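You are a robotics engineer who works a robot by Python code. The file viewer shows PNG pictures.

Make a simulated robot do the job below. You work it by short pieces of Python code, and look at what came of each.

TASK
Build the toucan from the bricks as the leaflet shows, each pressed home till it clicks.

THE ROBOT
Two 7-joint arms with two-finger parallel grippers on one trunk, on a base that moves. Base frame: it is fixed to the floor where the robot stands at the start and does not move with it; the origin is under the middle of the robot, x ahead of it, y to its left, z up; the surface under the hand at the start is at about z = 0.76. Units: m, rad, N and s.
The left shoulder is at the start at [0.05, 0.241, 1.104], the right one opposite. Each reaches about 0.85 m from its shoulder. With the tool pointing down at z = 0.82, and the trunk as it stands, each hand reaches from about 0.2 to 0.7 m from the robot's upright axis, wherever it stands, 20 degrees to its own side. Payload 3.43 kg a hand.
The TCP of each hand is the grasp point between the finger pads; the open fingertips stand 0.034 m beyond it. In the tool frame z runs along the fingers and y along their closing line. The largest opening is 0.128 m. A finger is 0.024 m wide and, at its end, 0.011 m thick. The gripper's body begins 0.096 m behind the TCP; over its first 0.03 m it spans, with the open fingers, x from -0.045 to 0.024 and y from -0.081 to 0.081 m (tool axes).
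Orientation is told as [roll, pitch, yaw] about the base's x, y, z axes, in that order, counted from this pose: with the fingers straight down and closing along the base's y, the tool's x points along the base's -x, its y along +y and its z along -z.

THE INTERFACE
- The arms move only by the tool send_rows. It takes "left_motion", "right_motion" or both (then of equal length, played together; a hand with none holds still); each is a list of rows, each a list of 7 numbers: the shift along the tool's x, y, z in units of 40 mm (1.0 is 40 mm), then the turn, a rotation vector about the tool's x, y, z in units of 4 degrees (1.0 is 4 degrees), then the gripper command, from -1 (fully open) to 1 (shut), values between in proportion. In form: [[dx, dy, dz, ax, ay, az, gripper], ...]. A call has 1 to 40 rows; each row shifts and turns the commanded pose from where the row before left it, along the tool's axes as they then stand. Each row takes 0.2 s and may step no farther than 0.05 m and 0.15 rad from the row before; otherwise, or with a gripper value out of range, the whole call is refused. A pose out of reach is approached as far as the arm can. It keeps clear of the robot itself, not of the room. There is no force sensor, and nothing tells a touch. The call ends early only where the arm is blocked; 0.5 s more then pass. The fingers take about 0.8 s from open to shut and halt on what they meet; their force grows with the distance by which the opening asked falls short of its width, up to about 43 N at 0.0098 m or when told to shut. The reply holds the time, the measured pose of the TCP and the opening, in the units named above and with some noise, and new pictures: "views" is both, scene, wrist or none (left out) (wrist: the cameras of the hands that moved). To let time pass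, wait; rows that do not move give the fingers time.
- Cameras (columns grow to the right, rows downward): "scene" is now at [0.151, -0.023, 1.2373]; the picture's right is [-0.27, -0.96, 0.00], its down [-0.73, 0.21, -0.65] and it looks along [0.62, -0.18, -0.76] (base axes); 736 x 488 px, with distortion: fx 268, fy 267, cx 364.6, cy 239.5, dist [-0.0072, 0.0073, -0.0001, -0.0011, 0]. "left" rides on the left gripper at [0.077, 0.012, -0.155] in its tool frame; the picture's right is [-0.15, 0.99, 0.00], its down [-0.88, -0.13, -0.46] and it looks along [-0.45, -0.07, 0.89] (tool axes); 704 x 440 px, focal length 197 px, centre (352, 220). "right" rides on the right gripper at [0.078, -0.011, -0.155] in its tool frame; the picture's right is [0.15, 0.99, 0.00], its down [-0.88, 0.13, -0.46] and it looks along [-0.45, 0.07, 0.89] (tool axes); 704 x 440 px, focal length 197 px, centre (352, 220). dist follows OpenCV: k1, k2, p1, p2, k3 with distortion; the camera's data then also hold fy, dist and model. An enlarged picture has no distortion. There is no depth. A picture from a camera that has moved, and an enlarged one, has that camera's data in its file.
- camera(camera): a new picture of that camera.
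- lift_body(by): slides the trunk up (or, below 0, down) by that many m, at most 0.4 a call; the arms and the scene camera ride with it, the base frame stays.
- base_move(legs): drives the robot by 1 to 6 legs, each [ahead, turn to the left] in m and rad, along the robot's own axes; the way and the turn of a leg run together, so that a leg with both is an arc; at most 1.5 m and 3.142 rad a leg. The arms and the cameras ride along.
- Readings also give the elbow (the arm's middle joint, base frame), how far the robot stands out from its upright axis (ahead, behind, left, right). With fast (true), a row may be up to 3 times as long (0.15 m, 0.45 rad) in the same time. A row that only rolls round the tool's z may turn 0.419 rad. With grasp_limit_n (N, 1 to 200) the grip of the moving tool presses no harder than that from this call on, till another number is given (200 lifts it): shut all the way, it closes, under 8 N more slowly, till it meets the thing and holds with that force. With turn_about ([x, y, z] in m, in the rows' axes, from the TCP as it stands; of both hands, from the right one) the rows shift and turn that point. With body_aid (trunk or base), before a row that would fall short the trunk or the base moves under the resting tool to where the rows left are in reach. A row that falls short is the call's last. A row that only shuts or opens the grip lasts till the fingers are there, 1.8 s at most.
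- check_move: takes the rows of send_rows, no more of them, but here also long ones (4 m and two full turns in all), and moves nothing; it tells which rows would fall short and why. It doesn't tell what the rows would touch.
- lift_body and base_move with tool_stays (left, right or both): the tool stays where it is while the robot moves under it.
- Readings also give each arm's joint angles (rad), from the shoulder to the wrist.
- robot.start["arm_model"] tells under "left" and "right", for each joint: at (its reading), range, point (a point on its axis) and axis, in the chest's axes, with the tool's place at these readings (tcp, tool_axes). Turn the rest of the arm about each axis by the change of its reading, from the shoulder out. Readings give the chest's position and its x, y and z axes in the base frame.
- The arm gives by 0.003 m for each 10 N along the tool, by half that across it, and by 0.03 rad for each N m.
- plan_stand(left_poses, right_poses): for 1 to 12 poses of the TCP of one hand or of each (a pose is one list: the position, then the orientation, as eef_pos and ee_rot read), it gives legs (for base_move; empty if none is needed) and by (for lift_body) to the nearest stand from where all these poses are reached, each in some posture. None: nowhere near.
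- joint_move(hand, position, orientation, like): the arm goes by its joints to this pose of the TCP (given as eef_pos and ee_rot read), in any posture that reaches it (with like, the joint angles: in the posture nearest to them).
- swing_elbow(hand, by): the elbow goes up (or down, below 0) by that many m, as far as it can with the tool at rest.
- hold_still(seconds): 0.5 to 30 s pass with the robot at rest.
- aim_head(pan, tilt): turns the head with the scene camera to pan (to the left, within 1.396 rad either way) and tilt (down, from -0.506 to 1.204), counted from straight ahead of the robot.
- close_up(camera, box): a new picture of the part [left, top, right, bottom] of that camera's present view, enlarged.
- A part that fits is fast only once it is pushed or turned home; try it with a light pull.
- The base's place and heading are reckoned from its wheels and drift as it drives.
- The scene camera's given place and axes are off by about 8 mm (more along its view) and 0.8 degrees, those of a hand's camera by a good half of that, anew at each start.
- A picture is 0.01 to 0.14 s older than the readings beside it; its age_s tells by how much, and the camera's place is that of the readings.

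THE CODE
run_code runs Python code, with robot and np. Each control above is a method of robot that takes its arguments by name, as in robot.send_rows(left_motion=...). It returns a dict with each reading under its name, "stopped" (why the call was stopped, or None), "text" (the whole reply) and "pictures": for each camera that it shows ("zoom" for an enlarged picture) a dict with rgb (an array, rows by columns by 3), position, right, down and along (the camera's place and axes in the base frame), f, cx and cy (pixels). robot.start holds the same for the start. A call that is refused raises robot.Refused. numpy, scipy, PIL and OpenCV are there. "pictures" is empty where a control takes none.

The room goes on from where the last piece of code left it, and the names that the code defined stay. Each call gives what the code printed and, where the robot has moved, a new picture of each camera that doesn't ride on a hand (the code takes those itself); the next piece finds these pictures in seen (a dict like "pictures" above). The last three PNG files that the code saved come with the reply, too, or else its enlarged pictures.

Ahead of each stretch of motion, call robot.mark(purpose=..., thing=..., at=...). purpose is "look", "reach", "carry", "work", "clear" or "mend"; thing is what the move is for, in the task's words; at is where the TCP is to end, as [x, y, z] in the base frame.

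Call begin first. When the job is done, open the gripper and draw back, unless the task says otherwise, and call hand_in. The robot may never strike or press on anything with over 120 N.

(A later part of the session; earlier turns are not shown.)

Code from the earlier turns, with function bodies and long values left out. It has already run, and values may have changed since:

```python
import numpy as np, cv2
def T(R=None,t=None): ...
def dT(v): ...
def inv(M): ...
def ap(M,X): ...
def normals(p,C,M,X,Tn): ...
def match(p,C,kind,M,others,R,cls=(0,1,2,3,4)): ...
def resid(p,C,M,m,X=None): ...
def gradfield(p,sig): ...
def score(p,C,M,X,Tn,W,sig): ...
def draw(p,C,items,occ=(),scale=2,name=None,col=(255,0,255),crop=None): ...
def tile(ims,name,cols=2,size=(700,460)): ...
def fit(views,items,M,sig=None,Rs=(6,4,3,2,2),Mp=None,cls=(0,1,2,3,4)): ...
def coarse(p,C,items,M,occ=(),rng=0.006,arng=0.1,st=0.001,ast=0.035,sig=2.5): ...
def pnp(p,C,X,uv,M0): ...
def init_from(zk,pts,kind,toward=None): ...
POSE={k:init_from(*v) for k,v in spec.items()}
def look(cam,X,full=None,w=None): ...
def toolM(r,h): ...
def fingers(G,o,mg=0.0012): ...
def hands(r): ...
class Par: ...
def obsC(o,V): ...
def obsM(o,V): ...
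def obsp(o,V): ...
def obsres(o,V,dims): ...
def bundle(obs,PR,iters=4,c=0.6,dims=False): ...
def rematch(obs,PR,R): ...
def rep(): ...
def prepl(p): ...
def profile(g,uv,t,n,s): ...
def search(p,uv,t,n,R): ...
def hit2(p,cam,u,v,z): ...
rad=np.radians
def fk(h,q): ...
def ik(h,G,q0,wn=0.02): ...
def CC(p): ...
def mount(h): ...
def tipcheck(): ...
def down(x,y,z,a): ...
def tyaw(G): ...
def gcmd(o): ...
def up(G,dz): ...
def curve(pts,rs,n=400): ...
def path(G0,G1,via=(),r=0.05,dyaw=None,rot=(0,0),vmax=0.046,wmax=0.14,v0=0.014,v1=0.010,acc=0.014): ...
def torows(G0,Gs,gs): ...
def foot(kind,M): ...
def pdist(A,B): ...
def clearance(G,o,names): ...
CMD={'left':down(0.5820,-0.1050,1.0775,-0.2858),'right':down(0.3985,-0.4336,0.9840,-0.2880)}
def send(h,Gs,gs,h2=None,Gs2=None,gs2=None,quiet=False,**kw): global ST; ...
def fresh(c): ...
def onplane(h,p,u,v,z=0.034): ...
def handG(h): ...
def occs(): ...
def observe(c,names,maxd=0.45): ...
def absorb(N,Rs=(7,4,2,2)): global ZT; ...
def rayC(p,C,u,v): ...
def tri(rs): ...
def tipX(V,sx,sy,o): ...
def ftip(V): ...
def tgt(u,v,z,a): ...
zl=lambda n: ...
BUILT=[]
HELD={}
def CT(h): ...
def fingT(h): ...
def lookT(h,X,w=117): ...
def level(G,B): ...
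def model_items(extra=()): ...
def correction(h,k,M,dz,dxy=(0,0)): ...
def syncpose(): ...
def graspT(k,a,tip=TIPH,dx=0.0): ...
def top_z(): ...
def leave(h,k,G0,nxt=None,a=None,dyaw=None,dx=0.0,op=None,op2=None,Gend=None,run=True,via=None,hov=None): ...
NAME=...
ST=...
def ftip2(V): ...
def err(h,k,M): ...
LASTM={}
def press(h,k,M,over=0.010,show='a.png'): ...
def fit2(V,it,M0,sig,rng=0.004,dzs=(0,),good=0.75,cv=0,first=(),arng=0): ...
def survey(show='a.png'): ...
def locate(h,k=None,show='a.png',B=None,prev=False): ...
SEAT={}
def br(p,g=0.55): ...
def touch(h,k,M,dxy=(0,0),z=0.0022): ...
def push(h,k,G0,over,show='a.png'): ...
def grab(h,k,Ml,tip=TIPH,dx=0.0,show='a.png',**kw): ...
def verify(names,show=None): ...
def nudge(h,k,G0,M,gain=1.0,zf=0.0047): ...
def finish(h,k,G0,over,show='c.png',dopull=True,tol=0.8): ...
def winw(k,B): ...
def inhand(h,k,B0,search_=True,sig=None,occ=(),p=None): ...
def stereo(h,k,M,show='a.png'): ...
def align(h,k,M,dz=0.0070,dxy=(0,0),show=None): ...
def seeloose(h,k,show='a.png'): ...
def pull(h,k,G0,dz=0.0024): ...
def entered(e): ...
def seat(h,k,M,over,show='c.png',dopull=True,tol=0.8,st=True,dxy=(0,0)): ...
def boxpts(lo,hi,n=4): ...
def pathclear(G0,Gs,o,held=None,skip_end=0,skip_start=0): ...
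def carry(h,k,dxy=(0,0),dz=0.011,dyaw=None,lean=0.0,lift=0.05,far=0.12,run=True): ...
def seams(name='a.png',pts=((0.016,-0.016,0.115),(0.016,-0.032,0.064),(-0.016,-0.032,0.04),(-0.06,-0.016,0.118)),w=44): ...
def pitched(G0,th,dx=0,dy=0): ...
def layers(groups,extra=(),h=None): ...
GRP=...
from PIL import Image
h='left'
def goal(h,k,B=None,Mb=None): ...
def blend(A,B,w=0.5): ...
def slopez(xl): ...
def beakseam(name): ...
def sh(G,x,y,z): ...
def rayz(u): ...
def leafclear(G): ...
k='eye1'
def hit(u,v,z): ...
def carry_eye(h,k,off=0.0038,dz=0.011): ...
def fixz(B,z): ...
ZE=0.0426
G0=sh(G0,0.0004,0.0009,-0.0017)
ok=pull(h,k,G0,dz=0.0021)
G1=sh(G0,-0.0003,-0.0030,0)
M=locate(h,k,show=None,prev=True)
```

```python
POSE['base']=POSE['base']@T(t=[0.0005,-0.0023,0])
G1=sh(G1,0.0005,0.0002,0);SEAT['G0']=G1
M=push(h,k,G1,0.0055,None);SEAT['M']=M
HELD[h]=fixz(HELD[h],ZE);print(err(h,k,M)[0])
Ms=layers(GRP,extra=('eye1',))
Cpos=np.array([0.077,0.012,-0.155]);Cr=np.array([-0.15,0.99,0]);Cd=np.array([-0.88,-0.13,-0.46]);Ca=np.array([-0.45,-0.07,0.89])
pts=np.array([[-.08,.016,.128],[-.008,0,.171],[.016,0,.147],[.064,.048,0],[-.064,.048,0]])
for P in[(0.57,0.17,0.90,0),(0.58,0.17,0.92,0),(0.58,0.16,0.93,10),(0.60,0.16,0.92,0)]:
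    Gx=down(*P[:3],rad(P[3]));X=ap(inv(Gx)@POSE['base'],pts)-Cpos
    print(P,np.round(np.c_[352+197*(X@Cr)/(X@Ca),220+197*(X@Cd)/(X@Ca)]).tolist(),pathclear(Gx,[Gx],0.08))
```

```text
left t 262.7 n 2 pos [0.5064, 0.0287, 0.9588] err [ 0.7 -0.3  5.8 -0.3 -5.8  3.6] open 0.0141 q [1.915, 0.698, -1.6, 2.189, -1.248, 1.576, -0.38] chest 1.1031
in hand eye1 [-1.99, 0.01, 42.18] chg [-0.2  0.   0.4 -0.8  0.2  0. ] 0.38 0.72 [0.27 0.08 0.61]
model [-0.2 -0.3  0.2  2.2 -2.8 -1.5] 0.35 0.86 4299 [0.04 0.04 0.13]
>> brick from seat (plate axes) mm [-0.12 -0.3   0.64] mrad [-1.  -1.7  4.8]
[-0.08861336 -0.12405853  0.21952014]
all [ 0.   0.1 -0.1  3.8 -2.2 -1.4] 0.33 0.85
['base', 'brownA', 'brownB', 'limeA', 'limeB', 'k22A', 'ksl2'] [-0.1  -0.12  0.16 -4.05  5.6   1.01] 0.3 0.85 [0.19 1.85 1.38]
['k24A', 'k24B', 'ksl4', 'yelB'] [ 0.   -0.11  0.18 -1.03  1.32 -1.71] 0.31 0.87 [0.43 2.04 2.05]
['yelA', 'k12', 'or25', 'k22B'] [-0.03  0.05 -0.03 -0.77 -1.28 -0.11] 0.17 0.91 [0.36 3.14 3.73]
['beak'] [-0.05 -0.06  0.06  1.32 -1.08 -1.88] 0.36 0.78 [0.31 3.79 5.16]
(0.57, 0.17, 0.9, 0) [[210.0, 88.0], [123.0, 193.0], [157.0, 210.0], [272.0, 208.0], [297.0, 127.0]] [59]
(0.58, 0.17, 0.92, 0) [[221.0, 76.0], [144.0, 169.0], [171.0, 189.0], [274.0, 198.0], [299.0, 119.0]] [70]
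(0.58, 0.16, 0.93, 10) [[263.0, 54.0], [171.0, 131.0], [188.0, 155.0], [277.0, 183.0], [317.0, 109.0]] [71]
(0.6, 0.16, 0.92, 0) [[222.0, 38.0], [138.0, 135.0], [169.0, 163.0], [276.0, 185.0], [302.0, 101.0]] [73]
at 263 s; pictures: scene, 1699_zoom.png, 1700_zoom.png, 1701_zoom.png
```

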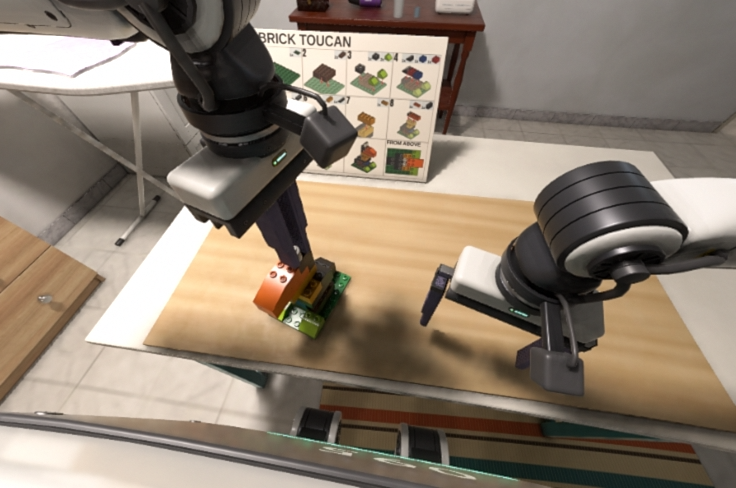

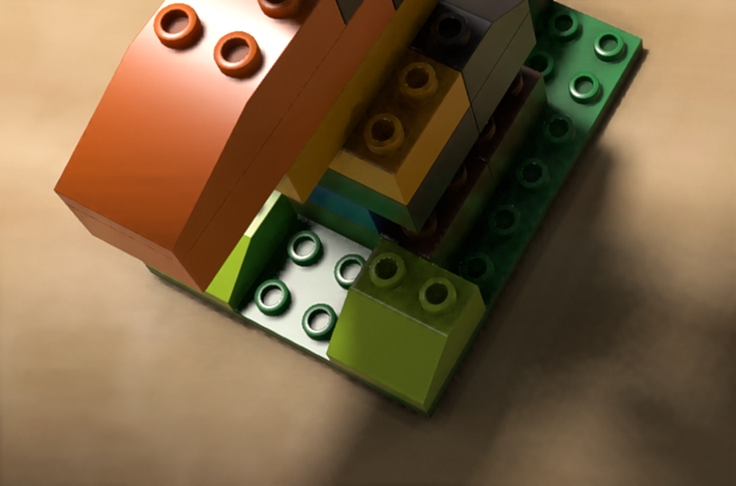

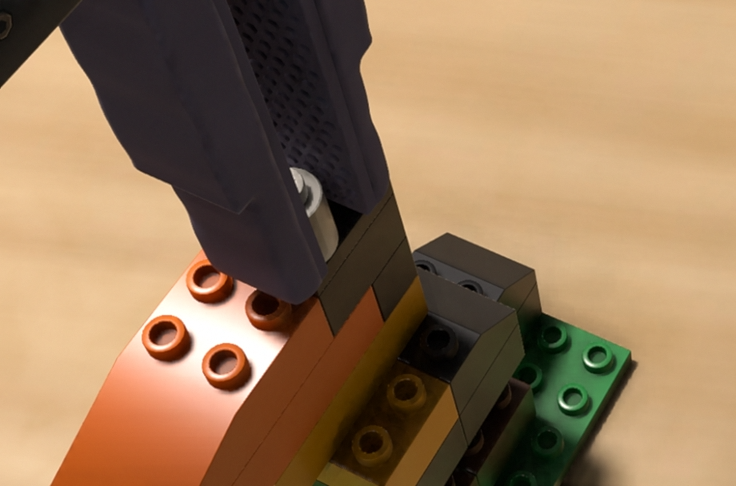

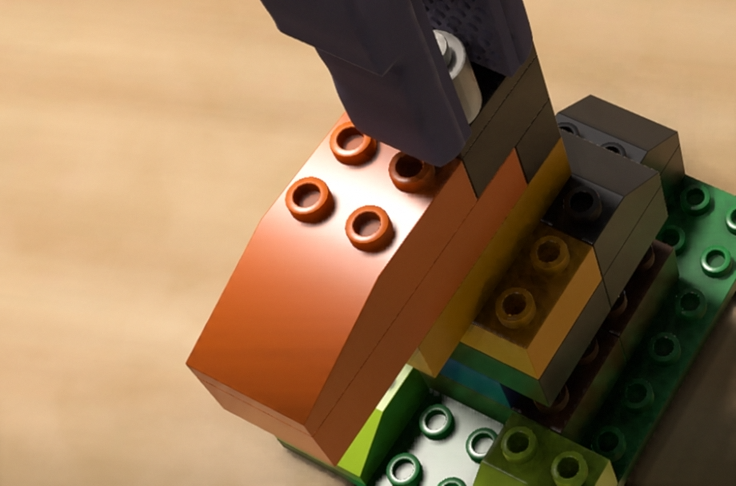

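```python
Gd=up(G1,-0.0006);Ge=down(0.59,0.19,0.93,rad(5));p0=Gd[:3,3]
if k not in BUILT: BUILT.append(k)
Gs=path(Gd,Ge,via=[[p0[0],p0[1],p0[2]+0.052],[0.555,0.115,p0[2]+0.045]],r=[0.022,0.04],rot=(0.045,0.0))
g1=gcmd(0.034);gs=[g1 if i<1 else (gcmd(0.06) if i<2 else -1.0) for i in range(len(Gs))]
c=pathclear(Gd,Gs,0.034);c2=pathclear(Gd,Gs,0.128);print(c,c2,[np.round(g_[:3,3],3).tolist() for g_ in Gs])
assert min(c)>=5 and min(c2[2:])>=15
print(robot.check_move(left_motion=torows(CMD[h],[Gd]+Gs,[1.0]*(len(Gs)+1)))['text'])
robot.mark(purpose='clear',thing=NAME[k],at=[float(x) for x in Ge[:3,3]])
send(h,[Gd,Gd],[1.0,g1],nocheck=True)
send(h,Gs,gs)
verify(list(BUILT),'a.png')
Ms=layers(GRP)
fresh('left');Image.fromarray(np.array(br(look('left',ap(POSE['base'],np.array([-0.01,0.016,0.09])),w=290),.8))).resize((1408,880),Image.LANCZOS).save('b.png')
```

```text
[7, 11, 31, 33, 39, 49, 62, 77, 95, 108] [13, 34, 56, 56, 57, 56, 54, 55, 65, 77] [[0.506, 0.029, 0.977], [0.509, 0.035, 1.005], [0.526, 0.065, 1.007], [0.54, 0.088, 1.005], [0.551, 0.109, 0.999], [0.56, 0.127, 0.989], [0.569, 0.144, 0.974], [0.577, 0.163, 0.957], [0.585, 0.18, 0.94], [0.59, 0.19, 0.93]]
every row is in reach
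left t 263.6 n 2 pos [0.507, 0.0304, 0.9586] err [ 1.3  1.4  0.7  2.2 -3.9  2.6] open 0.0343 q [1.913, 0.7, -1.602, 2.192, -1.251, 1.574, -0.38] chest 1.1031
left t 266.1 n 10 pos [0.5903, 0.1923, 0.9299] err [ 0.3  2.3 -0.1 -2.8 -2.3  8.7] open 0.1279 q [1.737, 1.25, -1.534, 2.143, -1.422, 1.702, -1.857] chest 1.1026
model moved [ 0.1  0.2 -0.4  0.6 -1.2  0.2] 0.31 0.87
model at [0.5195 0.034  0.7702] -33.59
heights {'brownA': (np.float64(0.22), 0.91), 'brownB': (np.float64(0.36), 0.86), 'limeA': (np.float64(0.44), 0.97), 'k22A': (np.float64(-0.09), 0.9), 'limeB': (np.float64(0.34), 0.88), 'ksl2': (np.float64(0.21), 0.92), 'red': None, 'blue': (np.float64(0.32), 0.98), 'k24A': (np.float64(-0.26), 0.91), 'k24B': (np.float64(-0.01), 0.92), 'ksl4': (np.float64(0.09), 0.87), 'yelB': (np.float64(0.01), 0.9), 'yelA': (np.float64(0.03), 0.95), 'k12': (np.float64(0.0), 0.78), 'or25': (np.float64(0.06), 0.94), 'k22B': (np.float64(-0.0), 0.72), 'beak': (np.float64(-0.22), 0.88), 'kplate': (np.float64(0.06), 0.83), 'eye2': (np.float64(0.08), 0.88), 'eye1': (np.float64(-0.09), 0.87)}
all [-0.  -0.  -0.   2.3 -2.3 -1. ] 0.36 0.85
['base', 'brownA', 'brownB', 'limeA', 'limeB', 'k22A', 'ksl2'] [-0.12 -0.11  0.22 -3.28  5.69  0.66] 0.33 0.87 [0.2  1.82 1.39]
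['k24A', 'k24B', 'ksl4', 'yelB'] [ 0.04 -0.1   0.14 -0.35  1.28 -1.73] 0.31 0.86 [0.43 2.05 2.05]
['yelA', 'k12', 'or25', 'k22B'] [-0.03 -0.    0.05 -0.18 -1.57 -0.48] 0.22 0.92 [0.35 3.16 3.79]
['beak'] [ 0.02 -0.01  0.12  6.92 -2.5  -1.33] 0.28 0.84 [0.27 3.37 4.17]
at 266 s; pictures: scene, a.png, b.png
```

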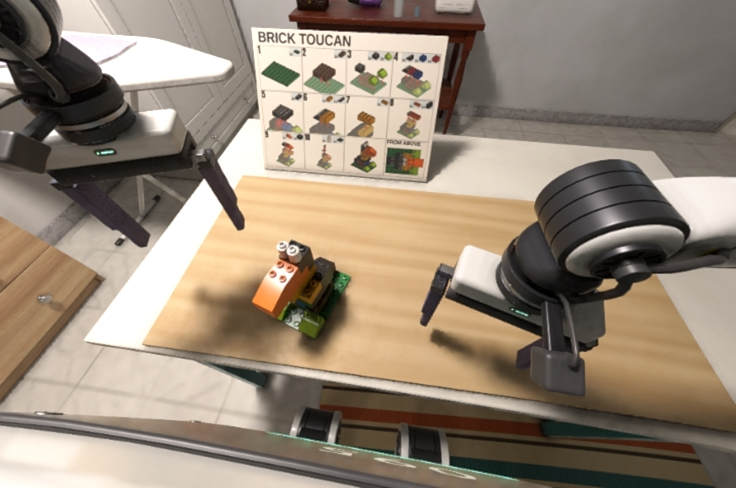

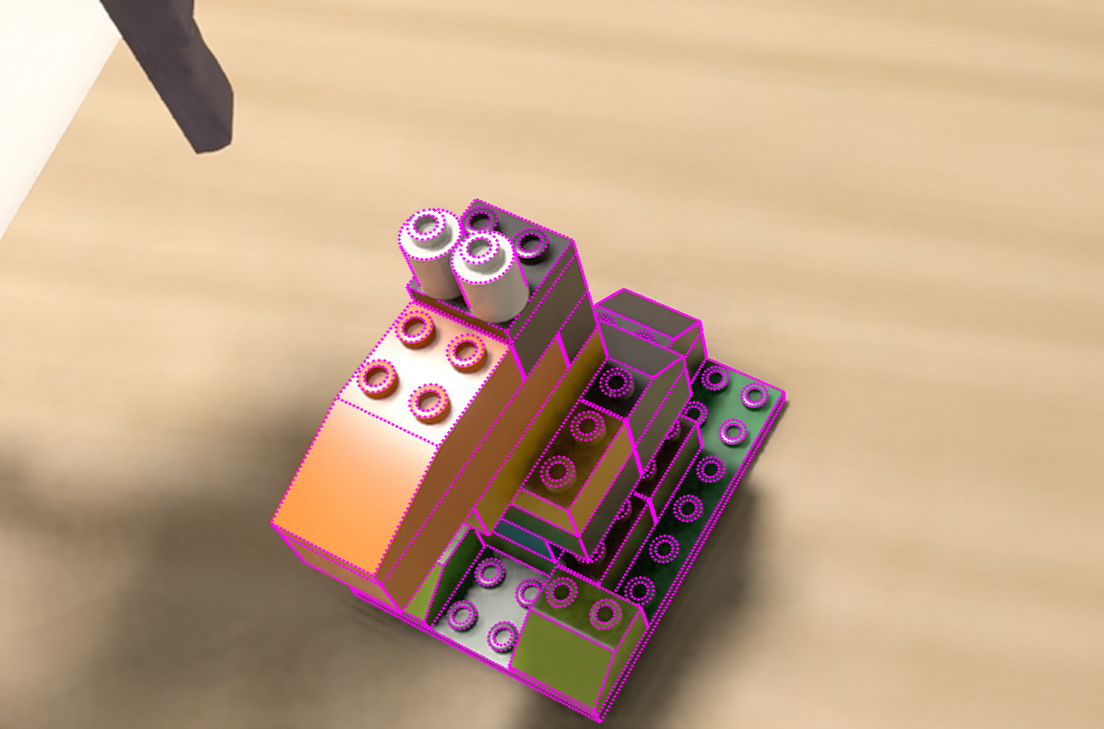

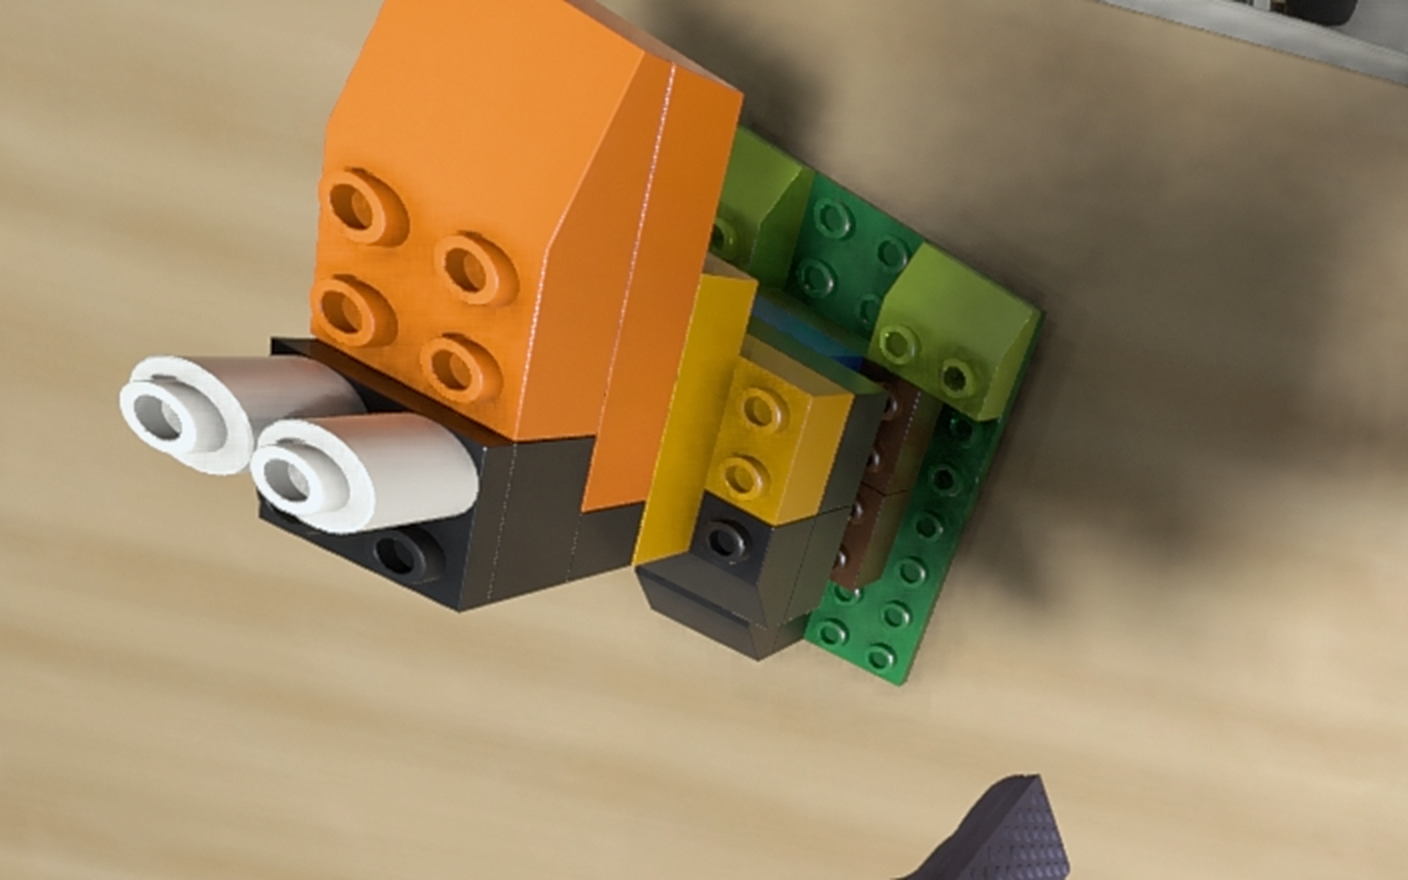

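```python
fresh('left');fresh('right');fresh('scene')
W=lambda X:ap(POSE['base'],np.array(X))
L=[look('left',W(X),w=w) for X,w in(((-0.062,0.016,0.1216),64),((-0.004,0.016,0.135),84),((0,0.032,0.066),64),((-0.03,0.044,0.012),64))]
R=[look('right',W(X),w=w) for X,w in(((-0.045,-0.048,0.010),64),((0.0,-0.032,0.02),70),((0.045,-0.016,0.025),64),((0.0,-0.016,0.10),110))]
tile([br(p,.7) for p in L],'a.png',2,(760,475));tile([br(p,.6) for p in R],'b.png',2,(760,475))
tile([br(look('scene',W(X),w=w),.6) for X,w in(((-0.008,0,0.152),50),((-0.062,-0.03,0.008),40),((-0.062,0.025,0.008),40),((0,0,0.08),260))],'c.png',2,(760,502))
```

```text
at 266 s; pictures: a.png, b.png, c.png
```

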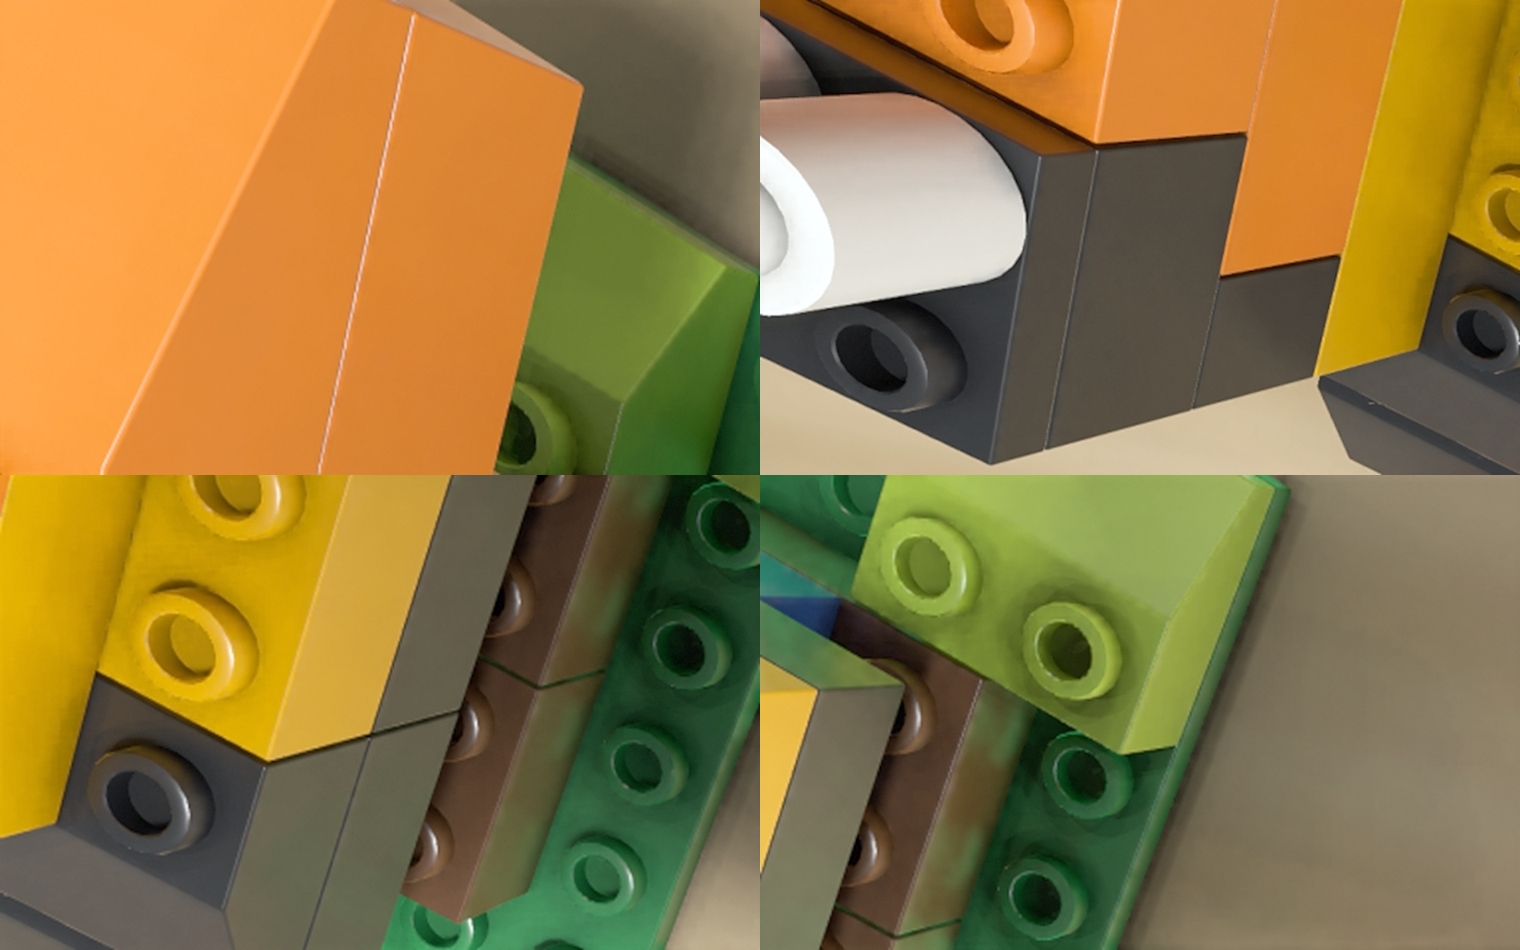

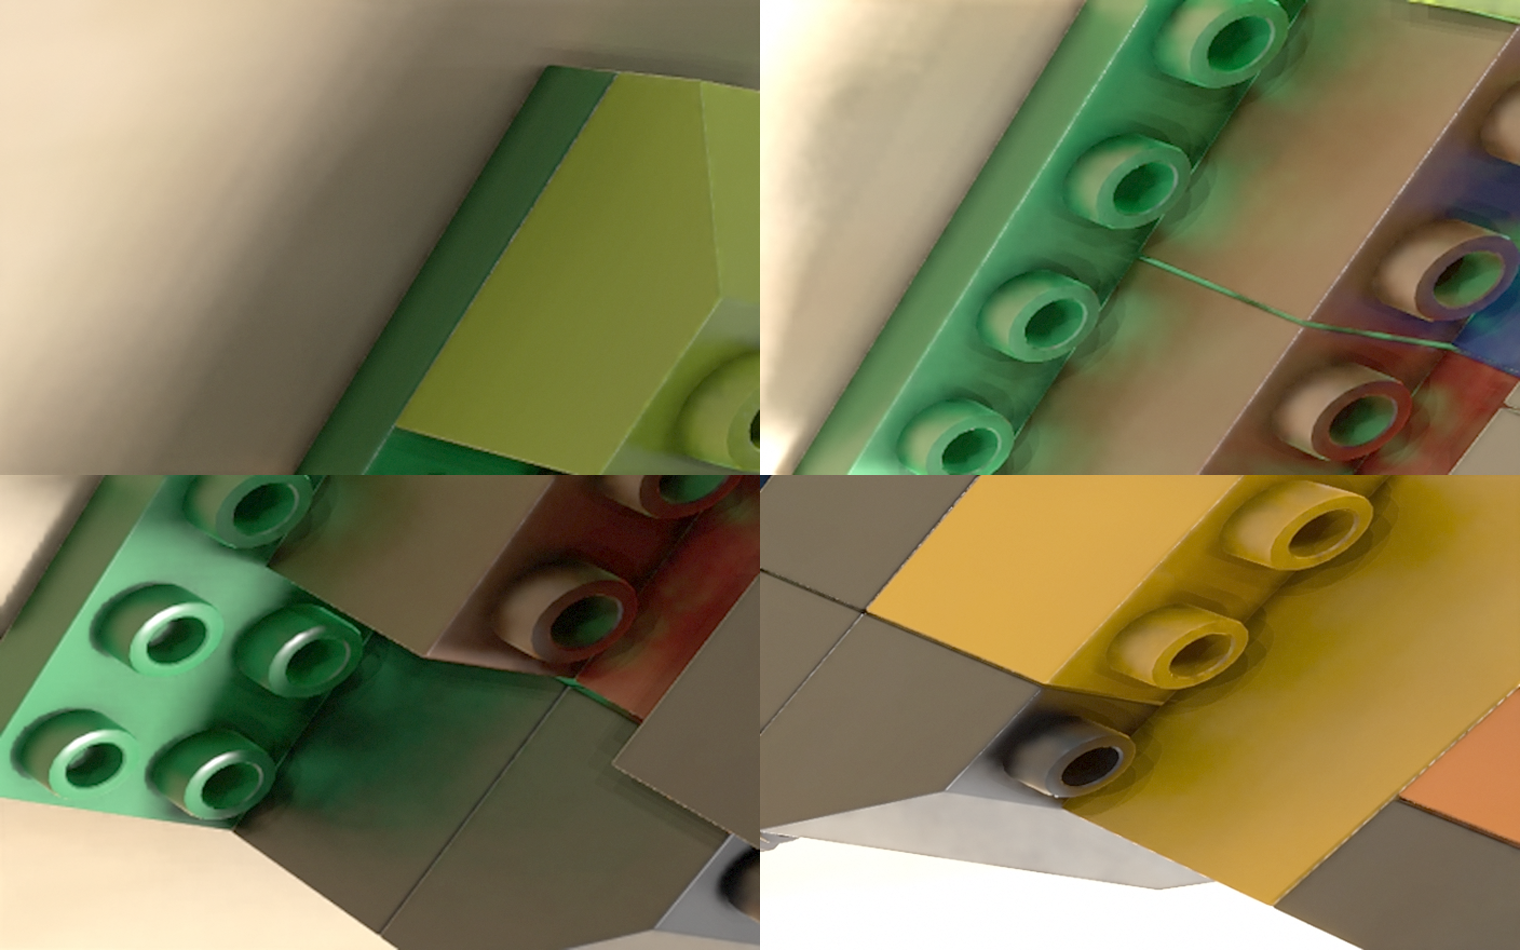

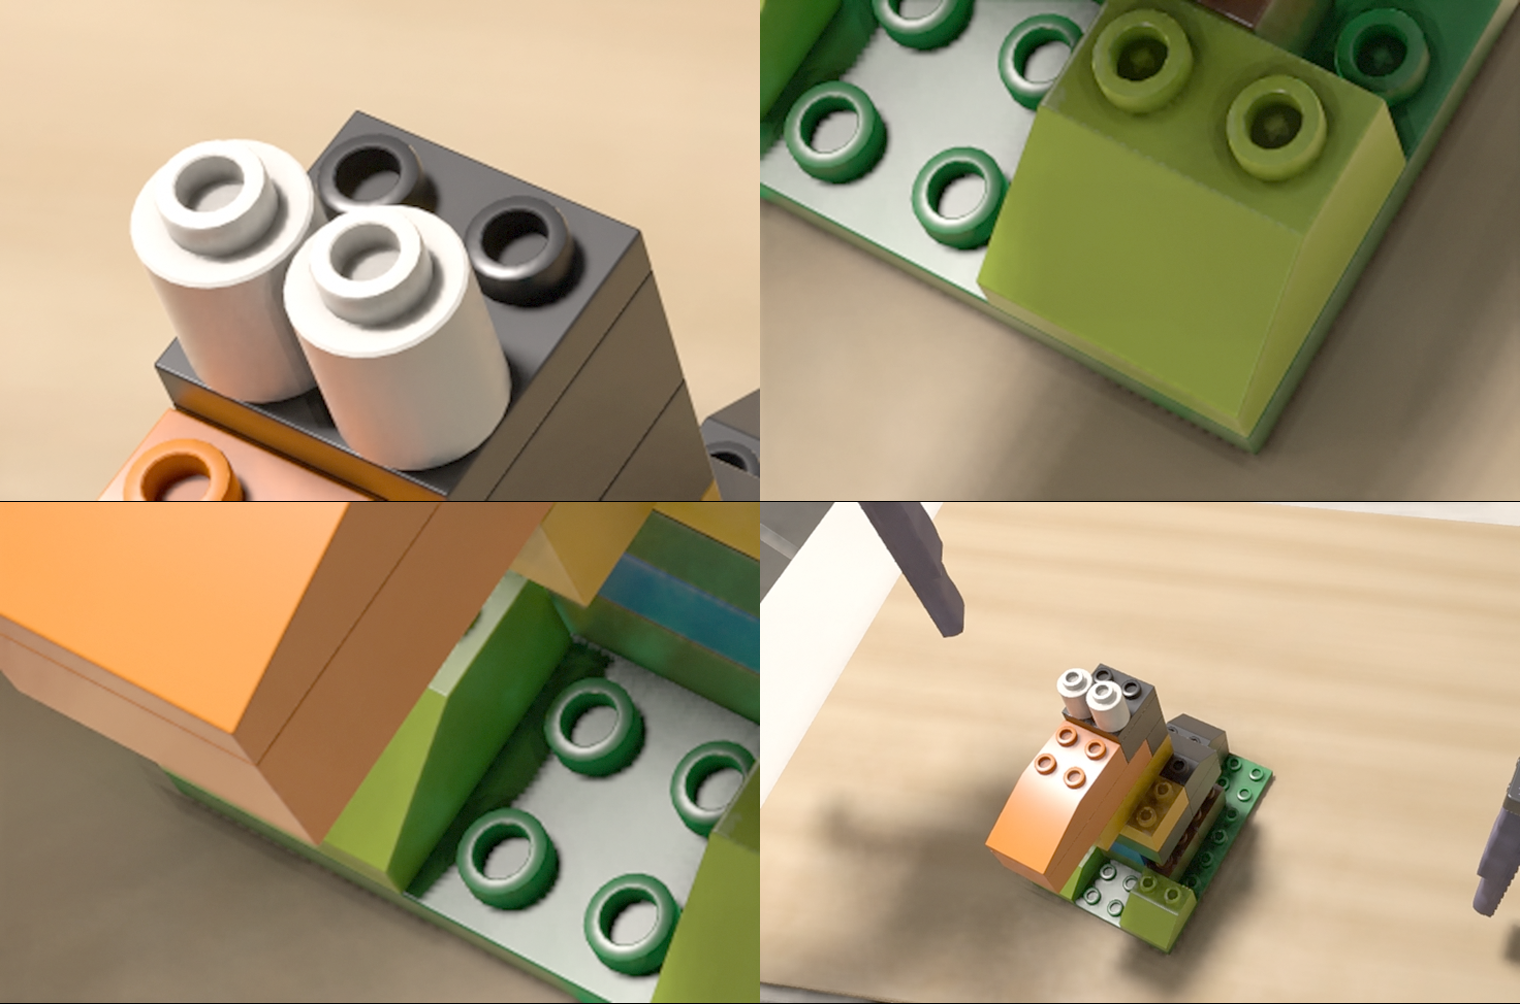

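Request:
hand_in()

```text
Handed in.
```

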